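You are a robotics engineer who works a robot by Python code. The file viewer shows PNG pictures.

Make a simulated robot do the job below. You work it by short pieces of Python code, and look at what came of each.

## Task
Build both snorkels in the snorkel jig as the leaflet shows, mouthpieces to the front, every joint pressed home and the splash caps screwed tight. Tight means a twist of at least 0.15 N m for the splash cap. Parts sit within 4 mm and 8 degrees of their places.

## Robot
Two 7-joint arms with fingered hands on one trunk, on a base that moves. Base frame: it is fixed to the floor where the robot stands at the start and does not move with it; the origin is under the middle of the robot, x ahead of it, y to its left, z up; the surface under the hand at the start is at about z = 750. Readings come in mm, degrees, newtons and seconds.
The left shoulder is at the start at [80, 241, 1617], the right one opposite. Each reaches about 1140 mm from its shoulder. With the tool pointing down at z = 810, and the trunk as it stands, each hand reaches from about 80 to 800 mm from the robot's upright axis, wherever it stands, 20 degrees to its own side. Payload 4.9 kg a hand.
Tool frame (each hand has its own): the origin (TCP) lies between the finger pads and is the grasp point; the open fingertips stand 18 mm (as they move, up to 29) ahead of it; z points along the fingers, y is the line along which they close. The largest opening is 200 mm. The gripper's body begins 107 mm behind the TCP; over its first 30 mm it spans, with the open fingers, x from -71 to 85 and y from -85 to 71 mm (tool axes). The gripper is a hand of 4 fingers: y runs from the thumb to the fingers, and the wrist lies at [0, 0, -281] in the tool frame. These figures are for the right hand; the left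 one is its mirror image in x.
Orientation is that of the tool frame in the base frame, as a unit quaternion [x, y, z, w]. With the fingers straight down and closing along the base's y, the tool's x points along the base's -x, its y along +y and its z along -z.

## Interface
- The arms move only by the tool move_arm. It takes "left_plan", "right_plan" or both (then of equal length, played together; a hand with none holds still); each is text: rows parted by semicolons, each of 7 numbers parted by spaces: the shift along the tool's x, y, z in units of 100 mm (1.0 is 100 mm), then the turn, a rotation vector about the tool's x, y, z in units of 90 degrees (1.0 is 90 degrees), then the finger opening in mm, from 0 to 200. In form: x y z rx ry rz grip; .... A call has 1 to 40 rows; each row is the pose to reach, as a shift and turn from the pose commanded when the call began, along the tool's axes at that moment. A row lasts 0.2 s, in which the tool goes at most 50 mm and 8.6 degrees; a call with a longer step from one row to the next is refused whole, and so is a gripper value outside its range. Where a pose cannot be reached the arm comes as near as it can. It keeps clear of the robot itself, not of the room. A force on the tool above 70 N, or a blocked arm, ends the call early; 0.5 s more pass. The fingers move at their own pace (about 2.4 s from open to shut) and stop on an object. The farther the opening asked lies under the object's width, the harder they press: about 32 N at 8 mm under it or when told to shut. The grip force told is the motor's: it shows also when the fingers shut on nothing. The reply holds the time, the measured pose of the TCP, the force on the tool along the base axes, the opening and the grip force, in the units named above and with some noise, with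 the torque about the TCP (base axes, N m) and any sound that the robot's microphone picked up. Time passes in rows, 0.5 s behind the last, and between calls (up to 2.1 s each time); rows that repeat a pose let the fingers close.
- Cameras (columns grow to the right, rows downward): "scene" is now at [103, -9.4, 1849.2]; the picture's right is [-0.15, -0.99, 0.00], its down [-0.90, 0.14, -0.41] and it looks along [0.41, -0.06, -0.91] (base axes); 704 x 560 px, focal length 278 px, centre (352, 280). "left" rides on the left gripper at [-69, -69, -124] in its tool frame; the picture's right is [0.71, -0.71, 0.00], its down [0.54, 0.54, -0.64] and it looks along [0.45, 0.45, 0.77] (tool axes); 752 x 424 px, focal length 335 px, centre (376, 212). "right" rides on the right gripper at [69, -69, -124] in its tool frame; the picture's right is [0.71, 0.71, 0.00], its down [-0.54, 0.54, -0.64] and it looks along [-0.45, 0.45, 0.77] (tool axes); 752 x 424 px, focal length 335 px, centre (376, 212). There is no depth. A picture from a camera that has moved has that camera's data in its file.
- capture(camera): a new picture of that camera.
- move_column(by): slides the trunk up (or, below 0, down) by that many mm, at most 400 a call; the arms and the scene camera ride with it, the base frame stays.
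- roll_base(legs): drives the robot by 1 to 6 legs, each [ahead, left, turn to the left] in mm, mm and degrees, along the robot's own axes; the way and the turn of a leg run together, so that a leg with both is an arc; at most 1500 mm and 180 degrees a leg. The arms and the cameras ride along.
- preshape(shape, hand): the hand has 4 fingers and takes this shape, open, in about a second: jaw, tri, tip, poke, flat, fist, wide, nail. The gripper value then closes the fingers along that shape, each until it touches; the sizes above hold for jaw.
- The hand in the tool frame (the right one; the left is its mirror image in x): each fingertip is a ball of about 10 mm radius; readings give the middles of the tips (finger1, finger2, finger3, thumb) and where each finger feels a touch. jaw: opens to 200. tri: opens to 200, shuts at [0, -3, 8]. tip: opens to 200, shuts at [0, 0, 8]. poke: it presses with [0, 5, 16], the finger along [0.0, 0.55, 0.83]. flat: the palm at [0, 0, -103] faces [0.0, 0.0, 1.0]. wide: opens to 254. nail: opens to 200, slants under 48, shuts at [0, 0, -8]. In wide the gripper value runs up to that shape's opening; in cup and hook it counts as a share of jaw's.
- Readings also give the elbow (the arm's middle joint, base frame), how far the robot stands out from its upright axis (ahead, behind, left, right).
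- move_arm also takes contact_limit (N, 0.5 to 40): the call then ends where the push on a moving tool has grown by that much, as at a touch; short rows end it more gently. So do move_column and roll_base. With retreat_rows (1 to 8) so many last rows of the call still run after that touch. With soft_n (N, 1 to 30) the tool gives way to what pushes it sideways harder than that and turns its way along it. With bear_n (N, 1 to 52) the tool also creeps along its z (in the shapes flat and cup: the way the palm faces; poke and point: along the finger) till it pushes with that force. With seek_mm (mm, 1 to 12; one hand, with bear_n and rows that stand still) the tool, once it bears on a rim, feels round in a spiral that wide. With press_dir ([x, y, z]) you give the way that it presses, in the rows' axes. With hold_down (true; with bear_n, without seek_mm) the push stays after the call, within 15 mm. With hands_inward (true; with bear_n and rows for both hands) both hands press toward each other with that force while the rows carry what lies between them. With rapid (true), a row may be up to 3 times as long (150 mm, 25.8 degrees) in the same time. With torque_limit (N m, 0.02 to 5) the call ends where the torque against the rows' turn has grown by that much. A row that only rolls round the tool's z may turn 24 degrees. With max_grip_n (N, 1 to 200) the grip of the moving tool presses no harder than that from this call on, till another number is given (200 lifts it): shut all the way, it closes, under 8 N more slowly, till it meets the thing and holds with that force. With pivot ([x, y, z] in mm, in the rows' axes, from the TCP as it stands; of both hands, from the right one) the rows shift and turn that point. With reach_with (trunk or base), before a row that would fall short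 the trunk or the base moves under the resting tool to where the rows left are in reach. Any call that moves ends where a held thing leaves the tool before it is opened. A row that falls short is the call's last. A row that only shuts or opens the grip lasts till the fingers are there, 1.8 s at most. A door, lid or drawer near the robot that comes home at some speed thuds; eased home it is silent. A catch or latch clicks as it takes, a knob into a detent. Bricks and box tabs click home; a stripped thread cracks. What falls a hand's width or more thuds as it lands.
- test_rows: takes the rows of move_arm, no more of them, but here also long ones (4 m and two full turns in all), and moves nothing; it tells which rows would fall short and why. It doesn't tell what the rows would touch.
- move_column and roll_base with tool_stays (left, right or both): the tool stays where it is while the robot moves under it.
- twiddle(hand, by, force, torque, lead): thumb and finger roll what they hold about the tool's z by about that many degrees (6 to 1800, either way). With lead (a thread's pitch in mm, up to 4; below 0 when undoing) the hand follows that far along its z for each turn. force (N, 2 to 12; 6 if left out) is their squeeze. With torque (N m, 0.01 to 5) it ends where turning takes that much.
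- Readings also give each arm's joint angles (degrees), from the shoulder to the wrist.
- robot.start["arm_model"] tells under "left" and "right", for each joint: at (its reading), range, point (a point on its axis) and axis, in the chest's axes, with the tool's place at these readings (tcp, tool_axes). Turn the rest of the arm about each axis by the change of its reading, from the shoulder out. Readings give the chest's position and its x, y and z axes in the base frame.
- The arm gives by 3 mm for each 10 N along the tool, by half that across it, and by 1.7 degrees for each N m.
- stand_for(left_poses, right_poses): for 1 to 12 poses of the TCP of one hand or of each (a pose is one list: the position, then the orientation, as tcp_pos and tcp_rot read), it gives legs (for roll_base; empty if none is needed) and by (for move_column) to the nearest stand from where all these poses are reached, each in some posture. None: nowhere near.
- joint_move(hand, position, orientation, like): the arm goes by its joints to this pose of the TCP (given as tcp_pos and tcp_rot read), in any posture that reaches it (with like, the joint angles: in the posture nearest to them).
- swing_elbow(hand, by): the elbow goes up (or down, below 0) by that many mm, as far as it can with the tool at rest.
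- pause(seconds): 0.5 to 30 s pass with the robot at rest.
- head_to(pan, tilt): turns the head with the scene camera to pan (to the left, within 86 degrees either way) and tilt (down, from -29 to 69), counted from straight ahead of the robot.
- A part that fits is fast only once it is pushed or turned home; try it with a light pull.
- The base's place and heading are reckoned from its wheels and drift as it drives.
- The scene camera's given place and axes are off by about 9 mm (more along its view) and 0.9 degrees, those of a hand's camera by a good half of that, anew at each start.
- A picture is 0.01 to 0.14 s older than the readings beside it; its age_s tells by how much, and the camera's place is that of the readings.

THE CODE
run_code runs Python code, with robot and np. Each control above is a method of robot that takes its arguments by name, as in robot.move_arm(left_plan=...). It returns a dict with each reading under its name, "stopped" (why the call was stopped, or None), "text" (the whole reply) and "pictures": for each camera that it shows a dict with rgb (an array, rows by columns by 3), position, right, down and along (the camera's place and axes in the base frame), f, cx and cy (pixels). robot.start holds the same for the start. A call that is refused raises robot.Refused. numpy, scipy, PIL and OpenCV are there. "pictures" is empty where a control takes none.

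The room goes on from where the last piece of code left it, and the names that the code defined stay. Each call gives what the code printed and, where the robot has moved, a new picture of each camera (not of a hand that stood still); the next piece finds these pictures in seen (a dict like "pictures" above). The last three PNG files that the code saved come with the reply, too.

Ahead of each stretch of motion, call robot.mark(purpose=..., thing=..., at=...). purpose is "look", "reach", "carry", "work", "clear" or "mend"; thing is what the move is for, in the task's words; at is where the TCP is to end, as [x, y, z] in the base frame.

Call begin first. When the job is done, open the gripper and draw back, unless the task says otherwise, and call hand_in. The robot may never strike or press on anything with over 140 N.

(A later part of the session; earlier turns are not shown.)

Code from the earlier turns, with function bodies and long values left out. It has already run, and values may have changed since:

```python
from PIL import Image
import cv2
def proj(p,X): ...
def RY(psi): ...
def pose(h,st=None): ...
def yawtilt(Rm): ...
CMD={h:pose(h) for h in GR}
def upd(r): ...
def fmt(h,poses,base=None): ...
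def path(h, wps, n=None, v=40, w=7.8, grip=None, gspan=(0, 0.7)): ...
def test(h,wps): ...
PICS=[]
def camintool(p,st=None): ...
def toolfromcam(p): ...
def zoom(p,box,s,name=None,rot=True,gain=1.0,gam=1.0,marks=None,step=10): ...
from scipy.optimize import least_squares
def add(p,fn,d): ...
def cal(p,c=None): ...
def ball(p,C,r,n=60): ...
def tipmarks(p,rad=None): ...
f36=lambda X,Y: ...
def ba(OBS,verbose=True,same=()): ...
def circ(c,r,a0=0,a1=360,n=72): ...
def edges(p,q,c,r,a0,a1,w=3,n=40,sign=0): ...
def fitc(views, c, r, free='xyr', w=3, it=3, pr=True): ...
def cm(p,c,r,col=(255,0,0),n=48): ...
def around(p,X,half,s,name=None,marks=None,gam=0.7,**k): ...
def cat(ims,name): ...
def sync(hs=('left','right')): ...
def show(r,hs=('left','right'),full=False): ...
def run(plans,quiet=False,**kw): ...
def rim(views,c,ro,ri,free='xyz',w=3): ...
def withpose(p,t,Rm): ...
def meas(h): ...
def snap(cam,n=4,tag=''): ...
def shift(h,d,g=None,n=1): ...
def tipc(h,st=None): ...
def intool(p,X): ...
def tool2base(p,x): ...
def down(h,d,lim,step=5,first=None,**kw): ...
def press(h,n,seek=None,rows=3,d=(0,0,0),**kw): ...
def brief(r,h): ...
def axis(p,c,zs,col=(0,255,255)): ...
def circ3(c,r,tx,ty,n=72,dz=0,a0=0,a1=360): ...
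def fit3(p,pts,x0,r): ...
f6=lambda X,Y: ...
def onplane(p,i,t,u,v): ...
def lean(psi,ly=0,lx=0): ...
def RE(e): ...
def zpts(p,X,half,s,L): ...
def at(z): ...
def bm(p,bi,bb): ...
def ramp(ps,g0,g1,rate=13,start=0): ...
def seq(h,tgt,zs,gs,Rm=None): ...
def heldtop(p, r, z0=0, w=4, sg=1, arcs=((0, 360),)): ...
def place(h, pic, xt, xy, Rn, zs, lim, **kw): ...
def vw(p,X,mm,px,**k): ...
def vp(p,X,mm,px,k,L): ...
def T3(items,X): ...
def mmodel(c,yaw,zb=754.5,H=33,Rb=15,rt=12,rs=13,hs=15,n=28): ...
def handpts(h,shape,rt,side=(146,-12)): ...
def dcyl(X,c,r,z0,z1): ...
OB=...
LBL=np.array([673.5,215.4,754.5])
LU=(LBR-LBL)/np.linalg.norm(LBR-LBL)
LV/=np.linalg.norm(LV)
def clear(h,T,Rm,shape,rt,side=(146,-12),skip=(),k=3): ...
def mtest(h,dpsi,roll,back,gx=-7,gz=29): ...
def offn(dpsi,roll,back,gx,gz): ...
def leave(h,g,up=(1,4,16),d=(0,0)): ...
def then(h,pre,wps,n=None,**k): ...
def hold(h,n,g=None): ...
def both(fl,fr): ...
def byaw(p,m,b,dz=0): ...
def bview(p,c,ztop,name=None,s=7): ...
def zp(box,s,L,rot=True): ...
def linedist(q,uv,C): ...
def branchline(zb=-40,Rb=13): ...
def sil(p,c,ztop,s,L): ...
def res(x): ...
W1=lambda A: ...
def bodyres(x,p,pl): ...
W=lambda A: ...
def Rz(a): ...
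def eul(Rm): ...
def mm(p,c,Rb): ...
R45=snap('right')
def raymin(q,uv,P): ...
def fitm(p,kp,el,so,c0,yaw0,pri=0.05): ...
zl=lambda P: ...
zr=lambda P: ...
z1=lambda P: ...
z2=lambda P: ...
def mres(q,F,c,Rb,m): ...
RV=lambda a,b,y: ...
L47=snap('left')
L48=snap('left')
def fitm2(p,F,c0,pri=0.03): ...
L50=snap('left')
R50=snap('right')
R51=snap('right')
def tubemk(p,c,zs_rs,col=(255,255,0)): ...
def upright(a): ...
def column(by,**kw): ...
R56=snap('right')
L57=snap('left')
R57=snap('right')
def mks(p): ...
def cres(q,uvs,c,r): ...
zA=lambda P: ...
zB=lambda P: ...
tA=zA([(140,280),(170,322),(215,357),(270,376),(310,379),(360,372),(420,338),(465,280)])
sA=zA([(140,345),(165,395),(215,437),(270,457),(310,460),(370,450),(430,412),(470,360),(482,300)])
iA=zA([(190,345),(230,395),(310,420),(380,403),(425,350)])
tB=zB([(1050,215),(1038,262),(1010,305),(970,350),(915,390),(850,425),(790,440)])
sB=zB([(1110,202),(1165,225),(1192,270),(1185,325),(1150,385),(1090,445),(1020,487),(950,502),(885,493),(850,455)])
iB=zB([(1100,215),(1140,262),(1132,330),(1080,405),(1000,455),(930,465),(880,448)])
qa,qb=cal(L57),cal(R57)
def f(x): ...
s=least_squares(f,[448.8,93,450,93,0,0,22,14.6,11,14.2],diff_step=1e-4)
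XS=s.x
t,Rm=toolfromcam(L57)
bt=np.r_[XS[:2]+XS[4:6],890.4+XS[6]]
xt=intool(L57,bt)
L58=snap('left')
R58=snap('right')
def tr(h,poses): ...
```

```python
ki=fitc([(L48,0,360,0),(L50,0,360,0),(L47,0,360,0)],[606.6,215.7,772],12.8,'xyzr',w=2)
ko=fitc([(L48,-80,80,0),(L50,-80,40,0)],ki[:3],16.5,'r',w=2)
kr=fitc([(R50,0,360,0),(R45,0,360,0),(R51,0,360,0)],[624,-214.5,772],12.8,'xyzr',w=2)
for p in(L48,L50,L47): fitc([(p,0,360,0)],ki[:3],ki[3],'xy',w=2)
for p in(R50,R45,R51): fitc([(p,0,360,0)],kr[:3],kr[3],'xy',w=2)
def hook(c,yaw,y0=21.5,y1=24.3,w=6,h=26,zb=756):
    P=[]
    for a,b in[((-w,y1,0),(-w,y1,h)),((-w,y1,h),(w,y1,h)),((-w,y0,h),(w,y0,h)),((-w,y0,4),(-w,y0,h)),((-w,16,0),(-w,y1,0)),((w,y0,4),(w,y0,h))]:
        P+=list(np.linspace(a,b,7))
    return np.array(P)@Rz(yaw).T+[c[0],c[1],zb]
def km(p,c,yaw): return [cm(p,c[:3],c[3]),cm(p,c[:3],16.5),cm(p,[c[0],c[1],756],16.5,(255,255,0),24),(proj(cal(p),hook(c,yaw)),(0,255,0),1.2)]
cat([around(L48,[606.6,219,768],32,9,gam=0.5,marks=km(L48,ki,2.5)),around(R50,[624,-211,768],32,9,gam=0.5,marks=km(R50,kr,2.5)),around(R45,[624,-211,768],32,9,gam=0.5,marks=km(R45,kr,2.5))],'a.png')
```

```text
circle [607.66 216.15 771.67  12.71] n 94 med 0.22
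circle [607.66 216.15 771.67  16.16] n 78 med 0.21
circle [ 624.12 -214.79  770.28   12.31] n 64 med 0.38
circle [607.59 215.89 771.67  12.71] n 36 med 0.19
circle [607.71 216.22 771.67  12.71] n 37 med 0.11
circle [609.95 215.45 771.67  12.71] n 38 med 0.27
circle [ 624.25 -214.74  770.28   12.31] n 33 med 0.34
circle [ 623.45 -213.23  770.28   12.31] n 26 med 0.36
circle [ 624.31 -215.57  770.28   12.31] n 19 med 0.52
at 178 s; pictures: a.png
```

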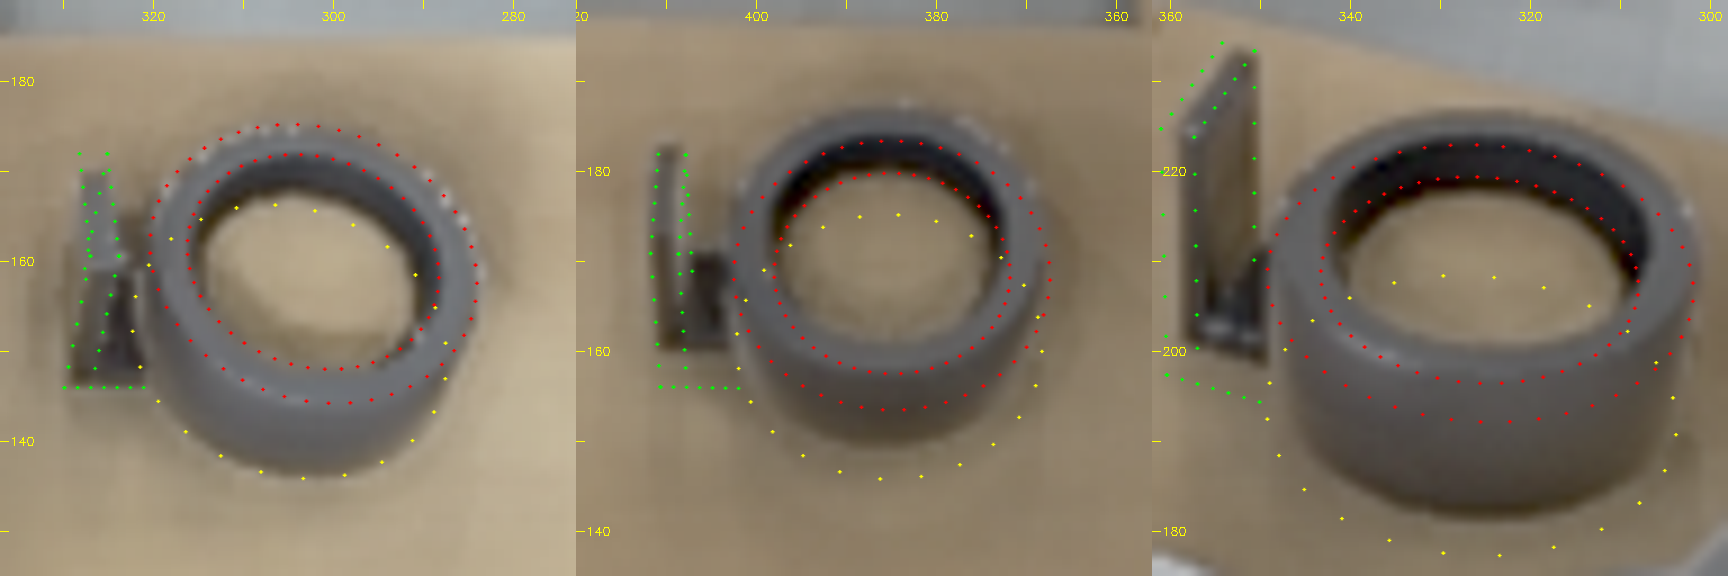

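```python
kr=fitc([(R50,0,360,0),(R45,0,360,0),(R51,0,360,0)],[627,-215,771.7],12.7,'xy',w=1.2)
OB['tubeL']=[((447.5,92.2),12.2,890,1072),((447.5,92.2),15.2,890,991)]
OB['keepL']=[(ki[:2],16.3,750,772),(ki[:2]+[-4,22.7],2,750,782),(ki[:2]+[3,23],2,750,782)];OB['keepR']=[(kr[:2],16.3,750,772),(kr[:2]+[-4,22.7],2,750,782),(kr[:2]+[3,23],2,750,782)]
tb=fitc([(R57,0,360,0)],tool2base(R57,[-2,-2,-34]),8.2,'xyz',w=3);print(intool(R57,tb))
bb=fitc([(R56,120,240,0)],tool2base(R56,intool(R57,tb))-[0,0,182.5],14.5,'xy',w=3);xtR=intool(R56,bb);print(xtR)
fR2=fitc([(R57,0,360,0)],[455,-57,904],8.9,'xy',w=3)
p0,R0=CMD['left'];p0=p0+[0,0,3]
pre=[(p0,R0,42),(p0+[0,0,1],R0,42),(p0+[0,0,18],R0,42),(p0+[0,0,45],R0,42),(p0+[2,2,60],R0,42)]
TkL=np.array([606.8,216.2,779.])
wl=[(p0+[45,42,66],-132.5),(np.array([560,190,1030.]),-132.5),(TkL+[-3,-2,90],-132.5),(TkL+[0,0,40],-132.5),(TkL,-132.5)]
RnR=upright(tb[:3]-tool2base(R57,xtR))@toolfromcam(R57)[1];print(yawtilt(RnR))
hovR=np.array([454.9,-57.2,913.])-RnR@xtR
n=then('left',pre,wl,'?',v=38)
pl=then('left',pre,wl,n,v=38);pl=[(p,R_,42 if i<6 else 50) for i,(p,R_,g) in enumerate(pl)]
k=8;pr=hold('right',k)+path('right',[(hovR+[1,-8,4],eul(RnR)),(hovR,eul(RnR))],n-k)
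for a,b in zip(pl,pr): print(a[0].round(0),clear('left',a[0],a[1],'jaw',a[2]/2+10,k=2),b[0].round(0))
```

```text
circle [ 627.21 -214.16  771.7    12.7 ] n 115 med 0.22
circle [ 464.13 -133.45 1102.94    8.2 ] n 37 med 0.19
[  1.18  -2.86 -36.59]
circle [ 777.66 -277.81  858.93   14.5 ] n 21 med 0.64
[  8.39   7.6  145.47]
circle [456.51 -57.35 904.     8.9 ] n 40 med 0.1
[ -3.29  -2.26 -42.81]
[ 446.   92. 1037.] [(6.5, 'tubeL'), (114.5, 'flexL')] [ 468. -135. 1066.]
[ 446.   92. 1038.] [(6.5, 'tubeL'), (115.5, 'flexL')] [ 468. -135. 1066.]
[ 446.   92. 1055.] [(6.5, 'tubeL'), (132.3, 'flexL')] [ 468. -135. 1066.]
[ 446.   92. 1082.] [(6.7, 'tubeL'), (159.0, 'flexL')] [ 468. -135. 1066.]
[ 448.   94. 1097.] [(13.7, 'tubeL'), (173.9, 'flexL')] [ 468. -135. 1066.]
[ 461.  107. 1101.] [(10.4, 'tubeL'), (177.4, 'flexL')] [ 468. -135. 1066.]
[ 487.  130. 1103.] [(13.6, 'tubeL'), (179.6, 'flexL')] [ 468. -135. 1066.]
[ 512.  152. 1095.] [(28.5, 'tubeL'), (175.7, 'flexL')] [ 468. -135. 1066.]
[ 533.  169. 1074.] [(38.2, 'tubeL'), (164.0, 'flexL')] [ 467. -131. 1066.]
[ 550.  183. 1048.] [(49.3, 'tubeL'), (151.8, 'flexL')] [ 466. -123. 1066.]
[ 566.  193. 1018.] [(62.6, 'tubeL'), (140.7, 'flexL')] [ 465. -115. 1066.]
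[578. 200. 986.] [(76.8, 'tubeL'), (127.6, 'flexL')] [ 464. -106. 1066.]
[588. 206. 954.] [(83.8, 'tubeL'), (118.4, 'flexL')] [ 463.  -98. 1065.]
[596. 210. 920.] [(90.3, 'tubeL'), (101.2, 'cageL')] [ 462.  -90. 1065.]
[602. 213. 886.] [(68.8, 'cageL'), (83.0, 'leaflet')] [ 460.  -82. 1064.]
[605. 215. 852.] [(38.8, 'cageL'), (53.1, 'keepL')] [ 459.  -74. 1064.]
[607. 216. 817.] [(20.0, 'cageL'), (21.8, 'keepL')] [ 458.  -66. 1063.]
[607. 216. 791.] [(7.2, 'keepL'), (15.0, 'board')] [ 458.  -61. 1060.]
[607. 216. 779.] [(2.9, 'board'), (7.2, 'keepL')] [ 457.  -58. 1059.]
at 178 s; pictures: none, as the robot has not moved
```

```python
wl[-1]=(TkL+[0,0,4],-132.5)
pl=then('left',pre,wl,n,v=38);pl=[(p,R_,42 if i<6 else 50) for i,(p,R_,g) in enumerate(pl)]
robot.mark(purpose='carry',thing='tube',at=hovR.tolist())
r=run({'left':pl,'right':pr})
L59=snap('left');R59=snap('right')
zoom(R59,(350,15,415,105),11,'a.png',gam=0.8)
```

```text
left err [0.6 0.4 0.7]
right err [1.7 0.2 0.7]
t 182.4 stopped: None chest [6.1, 0.1, 1716.6]
left pos [607.4 216.6 783.7] rpy [0.36, -0.04, -132.48] F [-0.5, 0.2, -0.6] T [0.01, 0.0, -0.01] w 50.2 g 0.0
   tips [[-35.3, 0.2, 7.9], [1.5, 34.7, 7.6], [35.3, -0.5, 7.5], [0.3, -34.7, 7.4]] elbow [267.3, 222.7, 1309.2] q [-8.2, 19.5, 10.6, 40.6, -3.8, -59.5, -42.3]
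right pos [ 459.   -58.2 1059.6] rpy [-3.14, -2.21, -42.81] F [-0.3, -0.3, -0.2] T [0.03, 0.03, -0.04] w 28.6 g 16.1
   tips [[19.6, -1.3, 6.1], [0.5, 18.0, 5.6], [-19.5, -1.7, 5.7], [0.4, -19.3, 6.1]] elbow [92.9, -224.0, 1267.8] q [-6.9, -3.1, -20.3, 108.7, -4.4, -107.8, -21.3]
  * right_touch [[12.7, -1.5, 6.4], [0.5, 12.4, 6.1], [-12.5, -0.4, 6.6], [-0.1, -12.7, 6.2]]
at 182 s; pictures: scene, right, left, a.png
```

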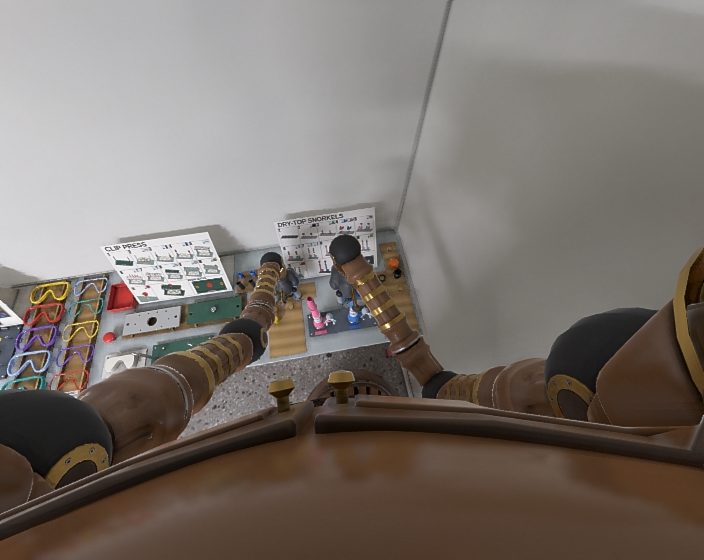

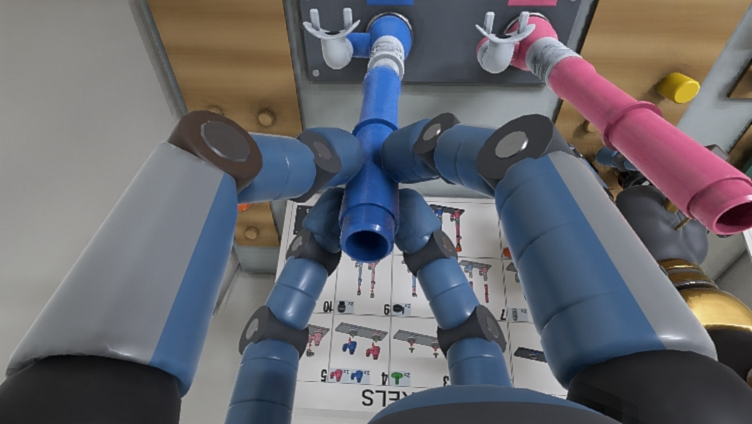

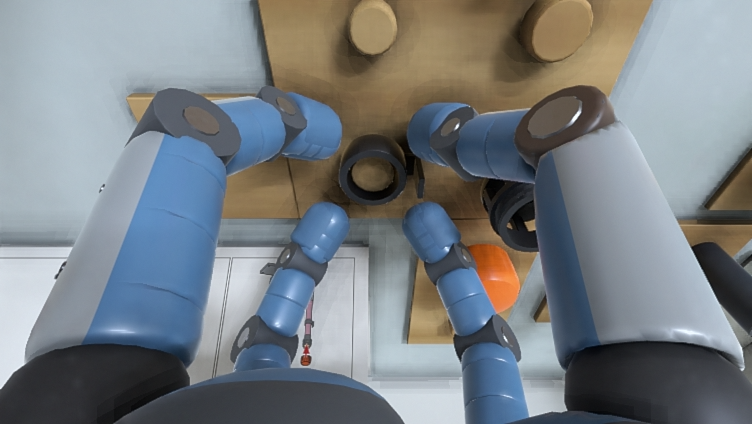

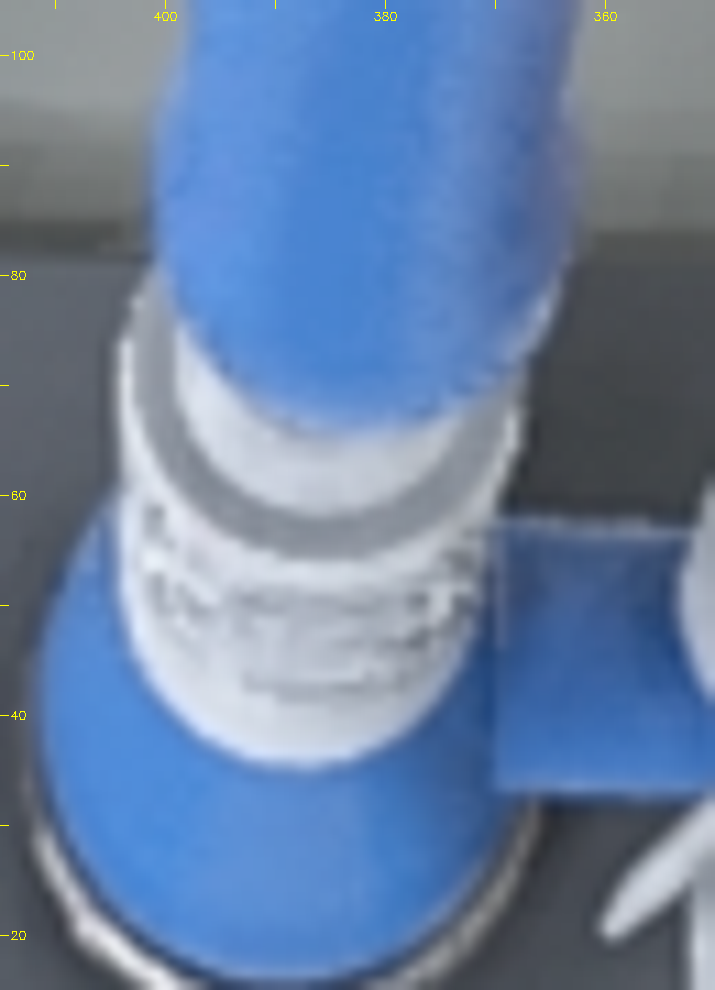

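```python
zC=lambda P:np.array([415,105])-np.array(P)/11
tC=zC([(165,280),(190,340),(235,392),(300,425),(360,432),(430,420),(500,372),(548,305)]);sC=zC([(135,400),(160,470),(215,528),(290,558),(350,560),(420,532),(475,480),(512,400)])
q=cal(R59)
tb=fitc([(R59,0,360,0)],tool2base(R59,[1,-2.8,-36.5]),8.2,'xyz',w=3);print(intool(R59,tb))
zb=tb[2]-182.3-0.5
s1=least_squares(lambda x:cres(q,sC,[*x,890],15.1),[456,-57],diff_step=1e-4);s2=least_squares(lambda x:cres(q,tC,[*x,zb],14.9),[458,-58],diff_step=1e-4)
print(s1.x,s2.x,zb,s1.fun.round(1),s2.fun.round(1))
kk=fitc([(L59,0,360,0)],ki[:3],12.7,'xy',w=2.5);kk2=fitc([(L59,0,360,0)],kk[:3],12.7,'xyz',w=1.5);print(intool(L59,kk))
around(L59,kk[:3]+[0,4,0],48,10,'a.png',gam=0.5,marks=km(L59,kk,2.5))
```

```text
circle [ 459.27  -58.05 1092.95    8.2 ] n 34 med 0.17
[ -1.34  -1.54 -33.26]
[457.02239059 -58.00133154] [460.21707382 -59.76778654] 910.1454537036384 [ 0.4  0.1 -0.1 -0.1 -0.2  0.1  0.2  0.2] [ 0.2  0.  -0.2 -0.1  0.1 -0.   0.2 -0.1]
circle [608.78 215.78 771.67  12.7 ] n 39 med 0.29
circle [607.39 215.78 773.47  12.7 ] n 39 med 0.19
[ 0.3   1.53 12.08]
at 182 s; pictures: a.png
```

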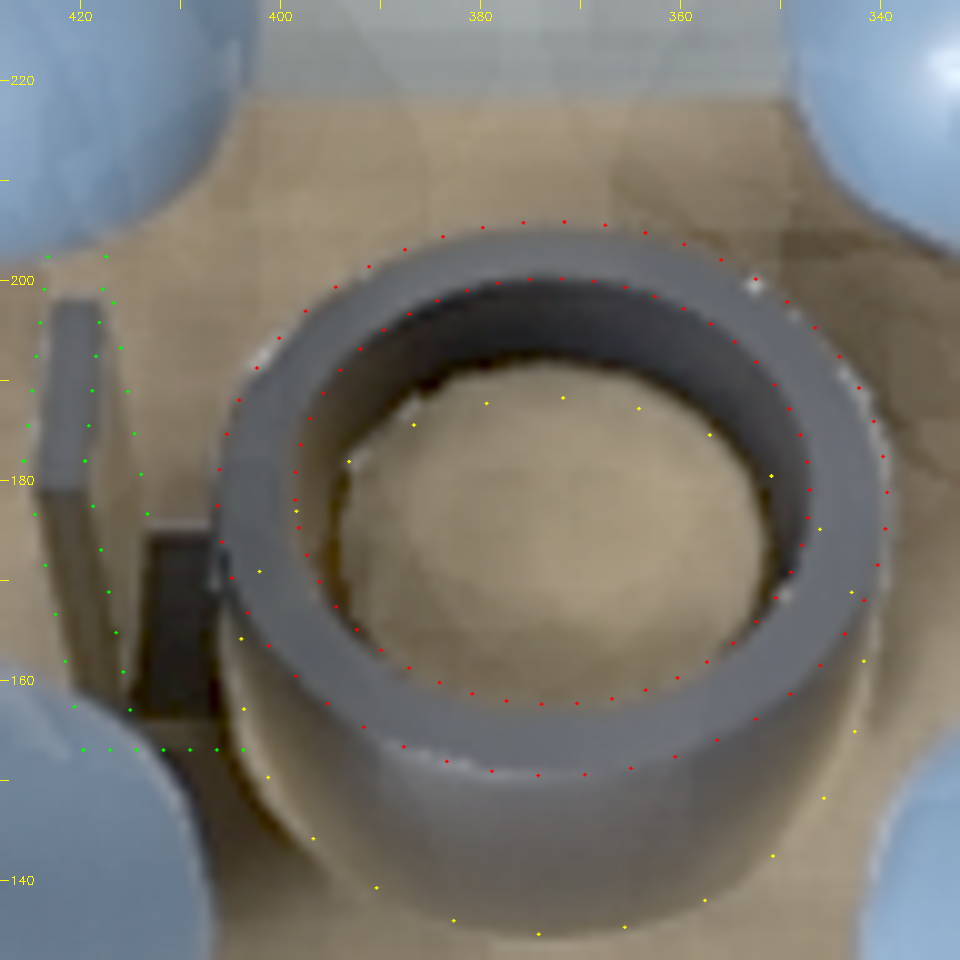

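```python
s2=least_squares(lambda x:cres(q,tC,[*x,911.7],14.9),[458,-58],diff_step=1e-4)
t,Rm=toolfromcam(R59);xt=intool(R59,[*s2.x,911.7]);print(s2.x)
robot.mark(purpose='work',thing='tube',at=(np.r_[s1.x,890]-Rm@xt).tolist())
r=place('right',R59,xt,s1.x,Rm,[909.5,907.5,905.5,903,899,895,891,888,885],14)
R60=snap('right');print(tool2base(R60,xt))
zoom(R60,(350,15,415,105),9,'a.png',gam=0.8)
```

```text
[459.79522508 -59.73137387]
t 185.0 stopped: stopped in row 9 (right hand): the force on the tool changed by as much as was asked; the commanded pose now lies on the row's line, as far along as the tool got chest [6.3, 0.1, 1716.5]
right pos [ 455.9  -56.2 1037.8] rpy [-3.15, -2.19, -42.8] F [0.0, 0.2, 0.1] T [0.0, 0.0, 0.02] w 28.6 g 15.2
   tips [[19.6, -1.3, 6.1], [0.5, 18.0, 5.6], [-19.5, -1.7, 5.7], [0.4, -19.3, 6.1]] elbow [86.8, -226.6, 1268.5] q [-7.0, -3.7, -20.2, 106.4, -4.6, -104.9, -21.0]
  * right_touch [[12.9, -0.9, 6.2], [1.1, 12.4, 5.8], [-12.2, -1.3, 6.5], [-0.6, -14.5, 6.0]]
  * heard snap
  * stopped in row 9 (right hand) the force on the tool changed by as much as was asked; the commanded pose now lies on the row's line, as far along as the tool got
['heard: snap', "stopped in row 9 (right hand): the force on the tool changed by as much as was asked; the commanded pose now lies on the row's line, as far along as the tool got"]
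[456.59117576 -57.66816617 889.88716407]
at 185 s; pictures: scene, right, a.png
```

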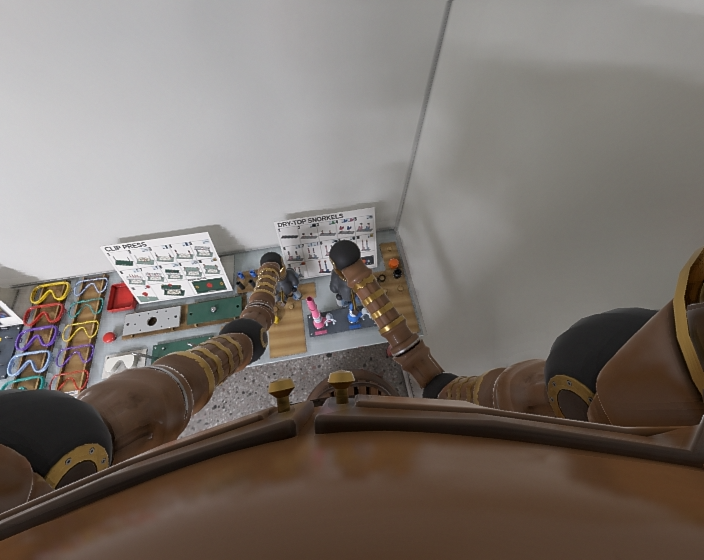

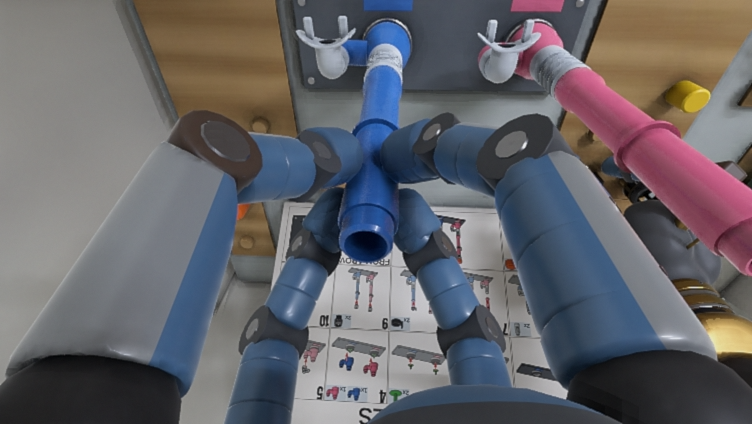

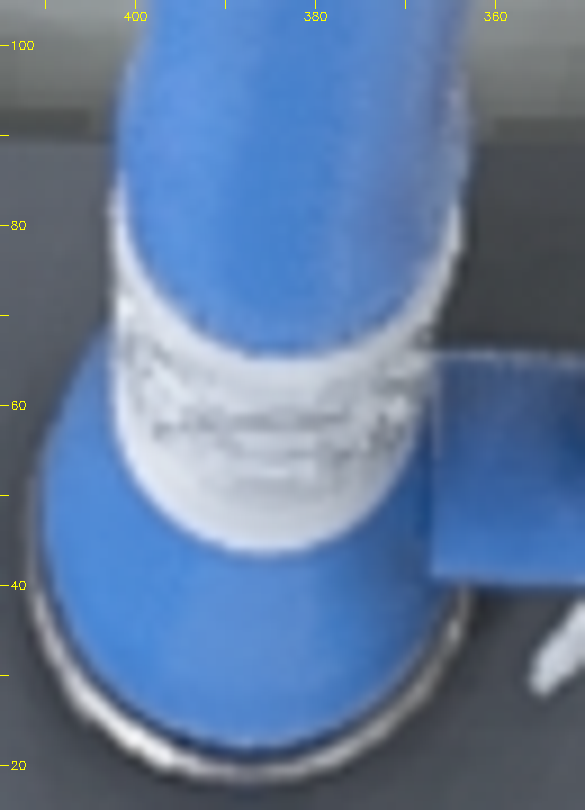

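```python
tb=fitc([(R60,0,360,0)],tool2base(R60,[0,-2,-35]),8.2,'xy',w=3)
OB['tubeR']=[((455,-57.2),12.2,890,1072),((455,-57.2),15.2,890,991)]
p0,R0=CMD['right']
preR=[(p0,R0,42),(p0+[0,0,1],R0,42),(p0+[0,0,18],R0,42),(p0+[0,0,44],R0,42),(p0+[2,-2,59],R0,42)]
TkR=np.array([626.6,-214.3,783.])
wr=[(p0+[45,-42,64],lean(-43,2)),(np.array([575,-175,1030.]),-42.5),(TkR+[-3,2,90],-42.5),(TkR+[0,0,40],-42.5),(TkR,-42.5)]
CMD['left']=toolfromcam(L59);T=np.array([608.0,215.8,776.8]);Rl_=RY(-132.5)
pre=[(T+[0,0,2],Rl_,46),(T,Rl_,42)]+[(T,Rl_,g) for g in(34,24,0,0,0)]+[(T+[0,0,z],Rl_,0) for z in(3,10,24)]
hovL=np.array([447.6,92.2,1098.])
wl=[(T+[-5,-3,90],-132.5),(np.array([560,185,1020.]),-132.5),(hovL+[48,42,5],-132.5),(hovL+[6,5,5],-132.5),(hovL,-132.5)]
n=max(then('left',pre,wl,'?',v=40),then('right',preR,wr,'?',v=38))
pl=then('left',pre,wl,n,v=40);pr=then('right',preR,wr,n-2,v=38);pr+=[pr[-1]]*2;pr=[(p,R_,42 if i<6 else 50) for i,(p,R_,g) in enumerate(pr)]
for a,b in zip(pl,pr): print(a[0].round(0),clear('left',a[0],a[1],'jaw',25,k=1,skip=['keepL']),b[0].round(0),clear('right',b[0],b[1],'jaw',b[2]/2+10,k=2))
```

```text
circle [ 454.87  -56.25 1072.85    8.2 ] n 35 med 0.22
[608. 216. 779.] [(2.7, 'board')] [ 456.  -56. 1038.] [(6.2, 'tubeR'), (84.2, 'tubeL')]
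[608. 216. 777.] [(0.7, 'board')] [ 456.  -56. 1039.] [(6.2, 'tubeR'), (84.3, 'tubeL')]
[608. 216. 777.] [(0.7, 'board')] [ 456.  -56. 1056.] [(6.2, 'tubeR'), (87.7, 'tubeL')]
[608. 216. 777.] [(0.7, 'board')] [ 456.  -56. 1082.] [(6.6, 'tubeR'), (94.2, 'tubeL')]
[608. 216. 777.] [(0.7, 'board')] [ 458.  -58. 1097.] [(11.4, 'tubeR'), (99.7, 'tubeL')]
[608. 216. 777.] [(0.7, 'board')] [ 471.  -70. 1100.] [(8.2, 'tubeR'), (110.1, 'tubeL')]
[608. 216. 777.] [(0.7, 'board')] [ 495.  -93. 1102.] [(11.2, 'tubeR'), (129.2, 'tubeL')]
[608. 216. 780.] [(3.7, 'board')] [ 518. -116. 1097.] [(28.1, 'tubeR'), (151.9, 'tubeL')]
[608. 216. 787.] [(10.7, 'board')] [ 538. -137. 1081.] [(40.7, 'tubeR'), (159.8, 'wall')]
[608. 216. 801.] [(17.9, 'cageL')] [ 556. -156. 1060.] [(56.4, 'tubeR'), (139.2, 'wall')]
[607. 215. 822.] [(25.3, 'cageL')] [ 571. -172. 1036.] [(70.5, 'tubeR'), (122.1, 'wall')]
[604. 213. 861.] [(49.5, 'cageL')] [ 586. -184. 1009.] [(88.3, 'tubeR'), (109.4, 'wall')]
[598. 210. 899.] [(83.8, 'cageL')] [ 598. -193.  980.] [(99.2, 'wall'), (103.7, 'tubeR')]
[589. 204. 937.] [(82.5, 'tubeL')] [ 608. -201.  949.] [(91.0, 'wall'), (113.6, 'tubeR')]
[578. 197. 974.] [(76.5, 'tubeL')] [ 616. -207.  918.] [(84.6, 'wall'), (99.9, 'cageR')]
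[ 565.  188. 1009.] [(65.9, 'tubeL')] [ 622. -211.  885.] [(68.8, 'cageR'), (80.3, 'wall')]
[ 549.  177. 1043.] [(49.6, 'tubeL')] [ 625. -213.  852.] [(40.2, 'cageR'), (54.0, 'keepR')]
[ 531.  163. 1075.] [(42.3, 'tubeL')] [ 627. -214.  819.] [(21.6, 'cageR'), (23.8, 'keepR')]
[ 508.  144. 1099.] [(33.1, 'tubeL')] [ 627. -214.  795.] [(8.0, 'keepR'), (11.3, 'capR')]
[ 479.  119. 1103.] [(12.6, 'tubeL')] [ 627. -214.  783.] [(4.1, 'capR'), (6.9, 'board')]
[ 457.  100. 1103.] [(12.2, 'tubeL')] [ 627. -214.  783.] [(4.1, 'capR'), (6.9, 'board')]
[ 448.   92. 1098.] [(10.4, 'tubeL')] [ 627. -214.  783.] [(4.1, 'capR'), (6.9, 'board')]
at 185 s; pictures: none, as the robot has not moved
```

```python
pl=[(p+[0,0,0.6 if i<9 else 0],R_,g) for i,(p,R_,g) in enumerate(pl)]
pr=[(p,R_,42 if i<6 else 45) for i,(p,R_,g) in enumerate(pr)]
robot.mark(purpose='carry',thing='keeper ring',at=hovL.tolist())
r=run({'left':pl,'right':pr},max_grip_n=14)
L61=snap('left');R61=snap('right')
```

```text
left err [ 0.6 -0.7 -1.4]
right err [-0.6 -1.   1. ]
t 190.7 stopped: None chest [4.5, -0.7, 1717.5]
left pos [ 448.2   91.5 1096.6] rpy [-0.17, -0.15, -132.5] F [-0.3, -0.6, 0.2] T [-0.02, 0.0, -0.01] w 30.7 g 14.1
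   tips [[-23.1, -0.2, 6.9], [0.3, 23.1, 6.9], [22.9, -0.2, 7.0], [0.6, -23.0, 7.6]] elbow [76.7, 241.7, 1268.6] q [-20.8, -6.1, -1.3, 117.4, -0.2, -111.2, -20.4]
right pos [ 626.  -215.3  784. ] rpy [-0.03, -0.21, -42.74] F [-0.4, -0.3, -0.4] T [-0.04, 0.01, -0.01] w 46.0 g 0.0
   tips [[32.8, -0.1, 7.8], [0.1, 31.5, 8.0], [-31.7, -0.3, 7.8], [0.3, -32.2, 8.0]] elbow [299.9, -239.1, 1327.4] q [1.2, 23.8, -9.4, 33.8, 4.1, -57.2, -42.1]
  * left_touch [[-17.0, 1.3, 6.9], [-1.0, 17.1, 7.0], [16.5, -1.3, 6.8], [0.8, -16.3, 7.3]]
at 191 s; pictures: scene, right, left
```

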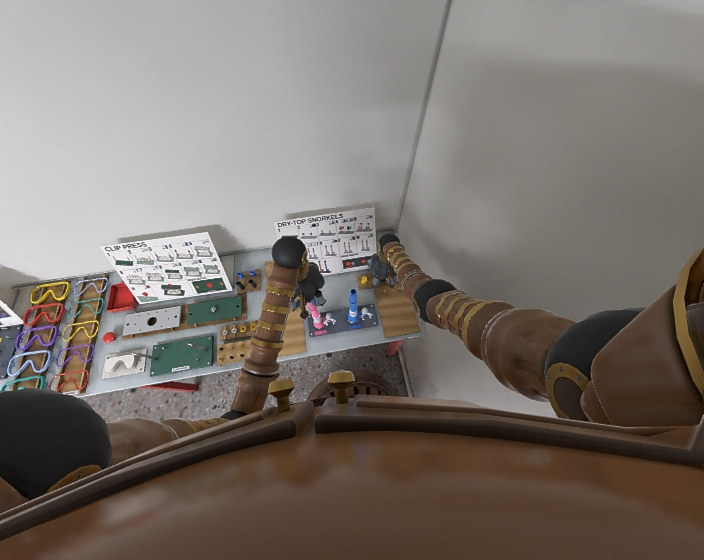

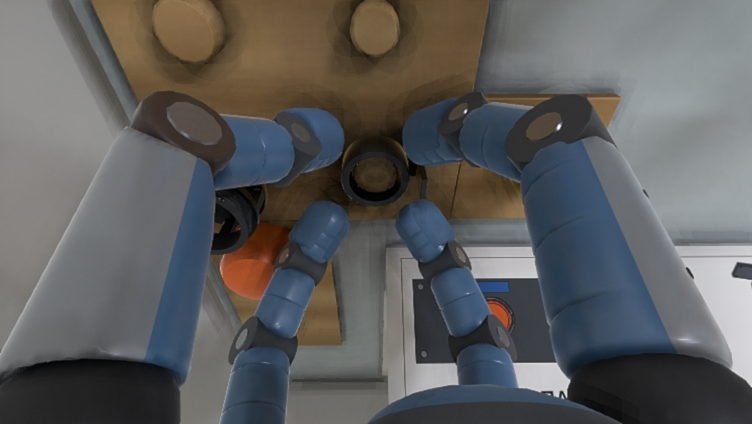

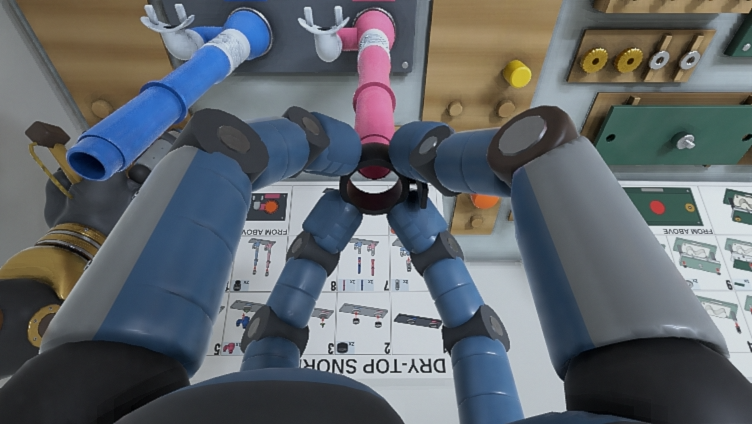

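```python
zoom(L61,(325,120,440,230),9,'a.png',gam=0.45)
k2=fitc([(R61,0,360,0)],kr[:3],12.7,'xy',w=2.5);k3=fitc([(R61,0,360,0)],k2[:3],12.7,'xyz',w=1.5);print(intool(R61,k2),intool(R61,k3))
around(R61,k2[:3]+[0,4,0],48,9,'b.png',gam=0.45,marks=km(R61,k2,2.5))
```

```text
circle [ 626.97 -213.68  771.7    12.7 ] n 38 med 0.21
circle [ 626.24 -213.66  772.73   12.7 ] n 38 med 0.1
[ 0.4   1.83 12.3 ] [ 0.94  1.35 11.27]
at 191 s; pictures: a.png, b.png
```

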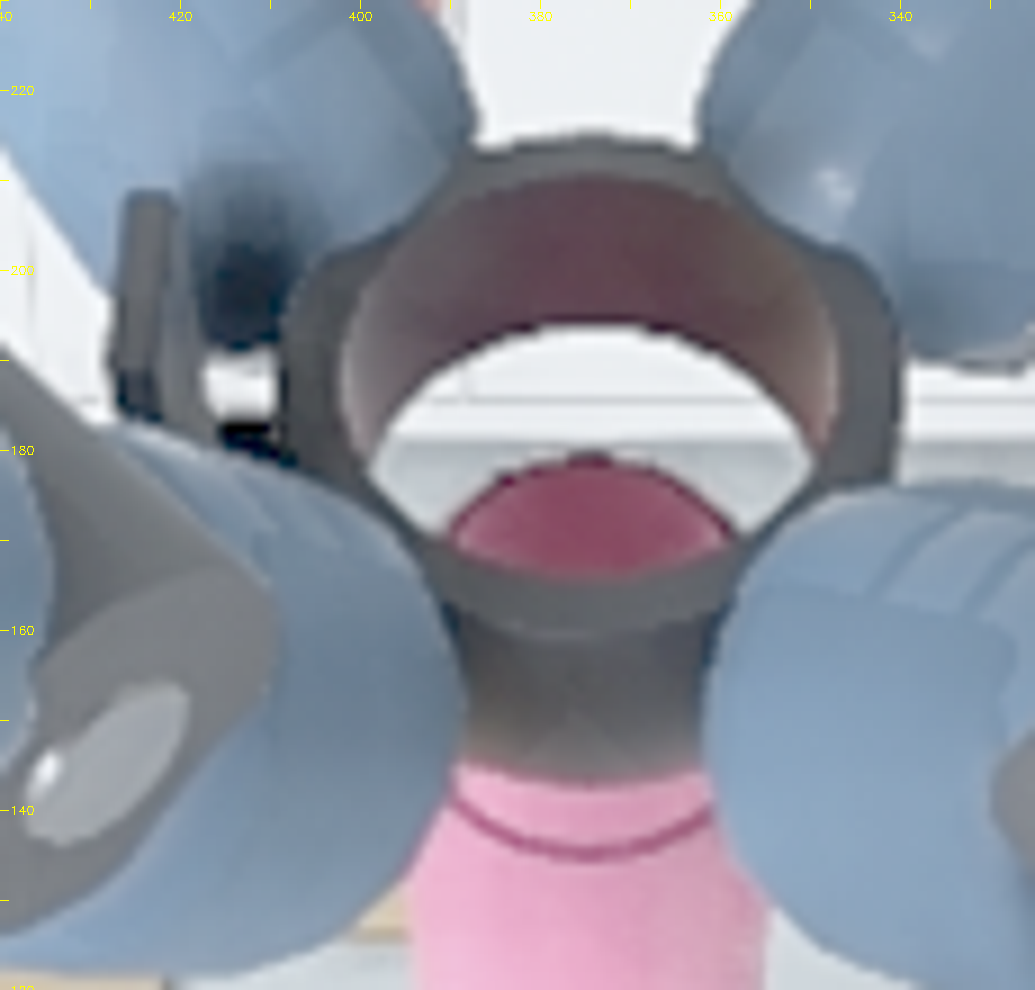

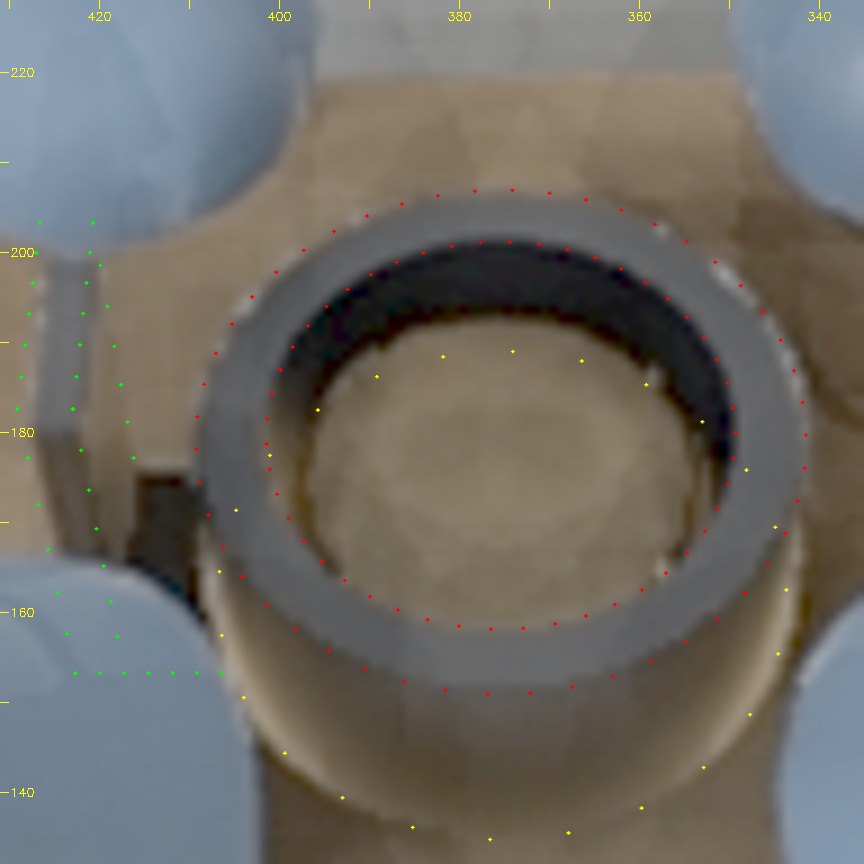

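```python
def cres3(q,uvs,c,Rb,dz,r):
    P=proj(q,circ([0,0,dz],r,n=1440)@Rb.T+c);o=[]
    for uv in uvs:
        d=np.linalg.norm(P-uv,axis=1);k=d.argmin();T=P[(k+1)%1440]-P[k-1];N=np.array([T[1],-T[0]]);N/=np.linalg.norm(N)
        o.append((uv-P[k])@N)
    return o
zD=lambda P:np.array([440,230])-np.array(P)/9
A=zD([(342,385),(352,320),(385,255),(450,205),(520,182),(590,174),(660,183),(730,210),(800,270),(832,335),(838,390),(828,440),(450,550),(520,572),(590,578),(660,572),(735,545)])
B=zD([(372,465),(420,395),(490,347),(590,322),(680,340),(760,392),(812,465)]);C=zD([(460,762),(520,780),(585,786),(650,782),(700,772)])
D=zD([(445,530),(500,480),(550,460),(595,454),(650,463),(700,490),(738,535)]);E=zD([(452,797),(500,835),(585,855),(650,845),(712,810)])
q=cal(L61);t,Rm=toolfromcam(L61)
def f(x):
    Rb=RV(x[3],x[4],0);c=x[:3]
    return np.r_[cres3(q,A,c,Rb,0,x[5]),cres3(q,B,c,Rb,-x[6],x[5]),cres3(q,C,c,Rb,-x[6],16.2),(intool(L61,c)[:2] if 0 else (Rm.T@(c-t))[:2])*0.7,(x[6]-16)*0.5,(x[5]-12.7)*1]
s=least_squares(f,[448.2,91.5,1094,0,0,12.7,16],diff_step=None,jac='3-point',x_scale=1);print(s.x.round(2),np.sqrt(np.mean(s.fun**2)));XK=s.x
s2=least_squares(lambda x:np.r_[cres(q,D,x[:3],x[3]),cres(q,E,x[:3]-[0,0,12.3],11.3),(x[3]-9.3)*1,(x[2]-1072)*0.3],[447.6,92.2,1072,9.3],diff_step=1e-4);print(s2.x.round(2),np.sqrt(np.mean(s2.fun**2)))
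col=fitc([(L61,120,240,0)],[447.6,92.2,990.7],15,'xy',w=2)
Rb=RV(XK[3],XK[4],0)
def hook2(c,Rb,yaw): return (hook([0,0],yaw,21.5,23.8,5,24,zb=-16))@Rb.T+c
zoom(L61,(325,80,440,230),7,'a.png',gam=0.45,marks=[(proj(q,hook2(XK[:3],Rb,2.5)),(0,255,0),1.2),cm(L61,XK[:3],12.7),cm(L61,s2.x[:3],s2.x[3],(0,255,255)),cm(L61,col[:3],15,(0,255,255))])
```

```text
[ 447.25   91.37 1095.45    0.18   -1.88   12.78   15.03] 0.3248390076294972
[ 449.8    91.61 1070.5     9.12] 0.2733225293339576
circle [448.17  91.91 990.7   15.  ] n 40 med 0.1
at 191 s; pictures: a.png
```

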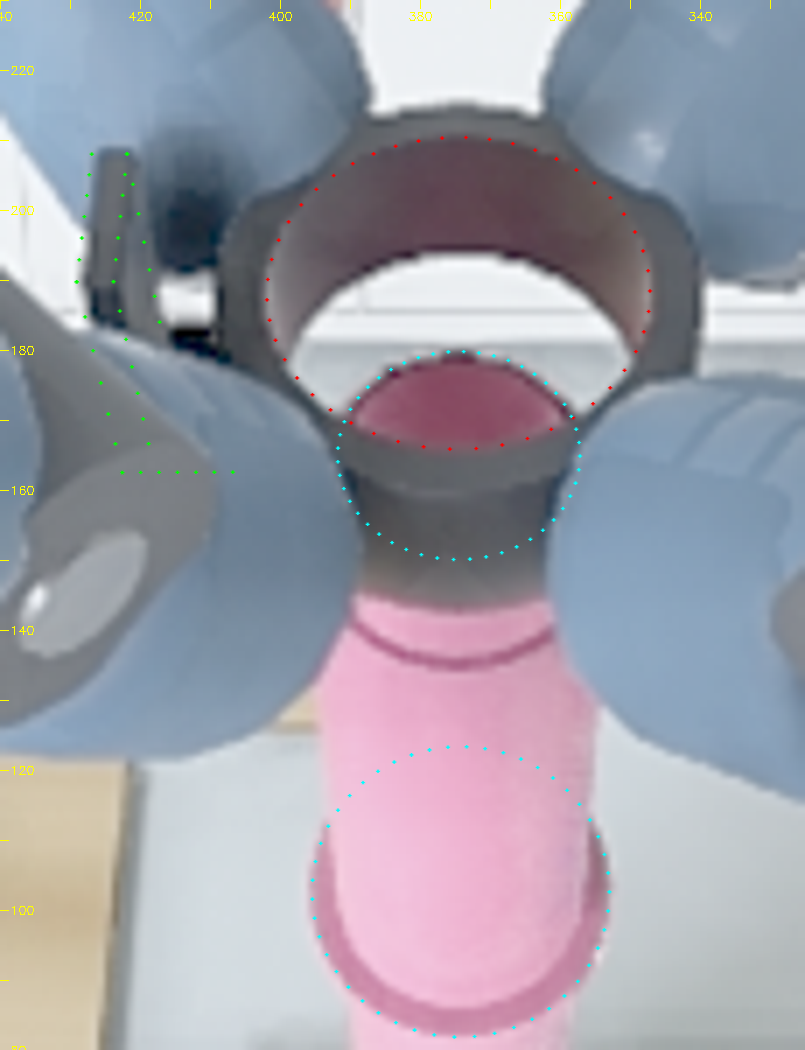

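```python
xt=intool(L61,[447.8,91.4,1079.2]);tg=np.array([448.4,91.75])
robot.mark(purpose='work',thing='keeper ring',at=(np.r_[tg,990.7]-Rm@xt).tolist())
r=place('left',L61,xt,tg,Rm,[1076,1072,1067,1062,1057,1050,1040,1030,1020,1010,1002,997,993,990,987,985],12)
L62=snap('left');print(tool2base(L62,xt))
zoom(L62,(325,110,440,300),5,'a.png',gam=0.45)
```

```text
t 195.6 stopped: stopped in row 16 (left hand): the force on the tool changed by as much as was asked; the commanded pose now lies on the row's line, as far along as the tool got chest [4.3, -0.5, 1717.4]
left pos [ 448.7   91.1 1009.1] rpy [-0.12, -0.03, -132.4] F [-0.2, 0.6, 2.7] T [-0.01, 0.05, -0.01] w 31.0 g 13.7
   tips [[-24.6, 0.0, 6.6], [0.3, 23.1, 6.9], [22.9, -0.2, 7.0], [0.6, -23.0, 7.6]] elbow [61.9, 246.6, 1270.3] q [-20.6, -7.8, -1.5, 106.7, -0.2, -98.9, -20.4]
  * left_touch [[-16.4, 1.0, 6.8], [-1.6, 16.9, 7.2], [15.9, -0.5, 6.9], [1.0, -16.2, 7.6]]
  * stopped in row 16 (left hand) the force on the tool changed by as much as was asked; the commanded pose now lies on the row's line, as far along as the tool got
["stopped in row 16 (left hand): the force on the tool changed by as much as was asked; the commanded pose now lies on the row's line, as far along as the tool got"]
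[448.34979808  91.01155499 991.64833769]
at 196 s; pictures: scene, left, a.png
```

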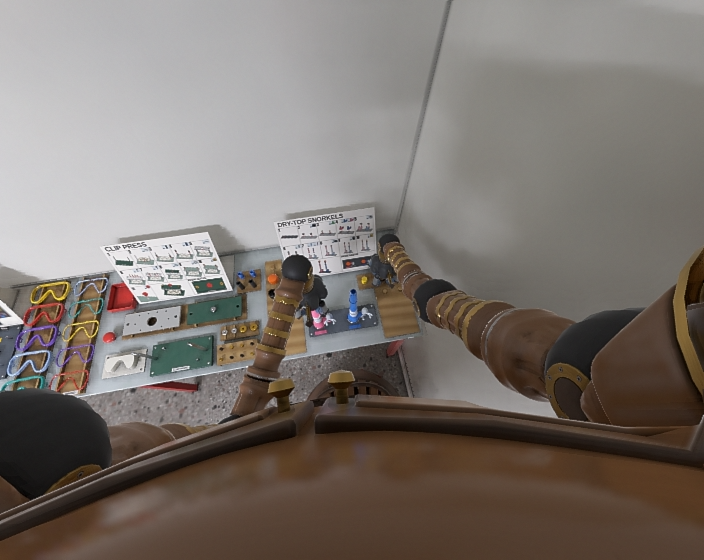

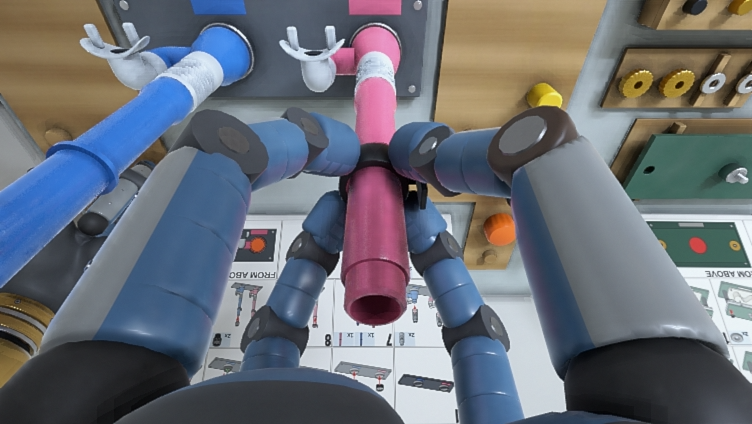

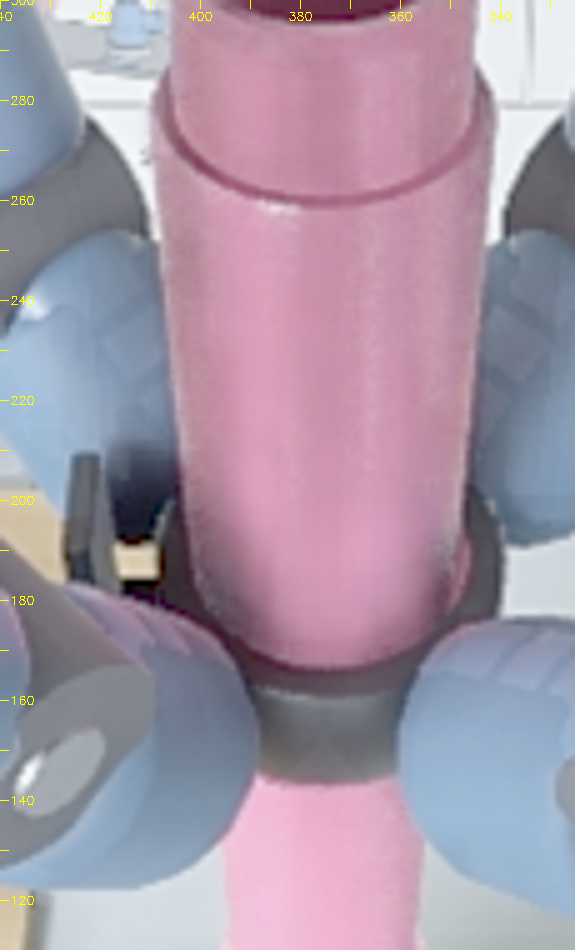

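```python
def leaf(p,u0,u1,v0,v1,s):
    U,V=np.meshgrid(np.arange(u0,u1,1/s),np.arange(v1,v0,-1/s));X=LBL+U[...,None]*LU+V[...,None]*LV
    uv=proj(cal(p),X).astype(np.float32);return cv2.remap(p['rgb'],uv[...,0]-0.5,uv[...,1]-0.5,cv2.INTER_CUBIC)
sc=[]
for i,p in enumerate(PICS):
    if p['cam']=='scene': continue
    X=LBL+210*LU+135*LV;q=cal(p);D=(X-q['position'])@q['along'];u,v=proj(q,X)
    if D>0 and 20<u<730 and 15<v<410: sc.append((round(D),i,p['cam'],int(u),int(v)))
sc.sort();print(sc[:30])
ims=[leaf(PICS[i],165,255,85,185,4) for D,i,c,u,v in sc[:20]]
Image.fromarray(np.vstack([np.hstack(ims[k*5:k*5+5]) for k in range(4)])).save('a.png')
```

```text
[(291, 86, 'left', 618, 399), (310, 87, 'left', 72, 337), (311, 91, 'right', 614, 353), (318, 84, 'left', 588, 368), (339, 49, 'right', 616, 405), (350, 56, 'right', 545, 400), (354, 94, 'left', 285, 407), (364, 78, 'right', 454, 371), (364, 81, 'right', 454, 371), (365, 98, 'left', 225, 305), (366, 96, 'right', 426, 386), (373, 89, 'right', 309, 401), (375, 92, 'left', 286, 381), (378, 4, 'right', 575, 276), (394, 88, 'right', 315, 377), (398, 2, 'right', 493, 248), (408, 3, 'left', 161, 294), (440, 100, 'left', 251, 241), (445, 111, 'left', 301, 309), (461, 108, 'right', 419, 295), (468, 104, 'left', 304, 293), (475, 103, 'right', 476, 276), (475, 105, 'right', 476, 276), (476, 107, 'right', 420, 281), (487, 102, 'left', 306, 279), (512, 109, 'left', 311, 260)]
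at 196 s; pictures: a.png
```

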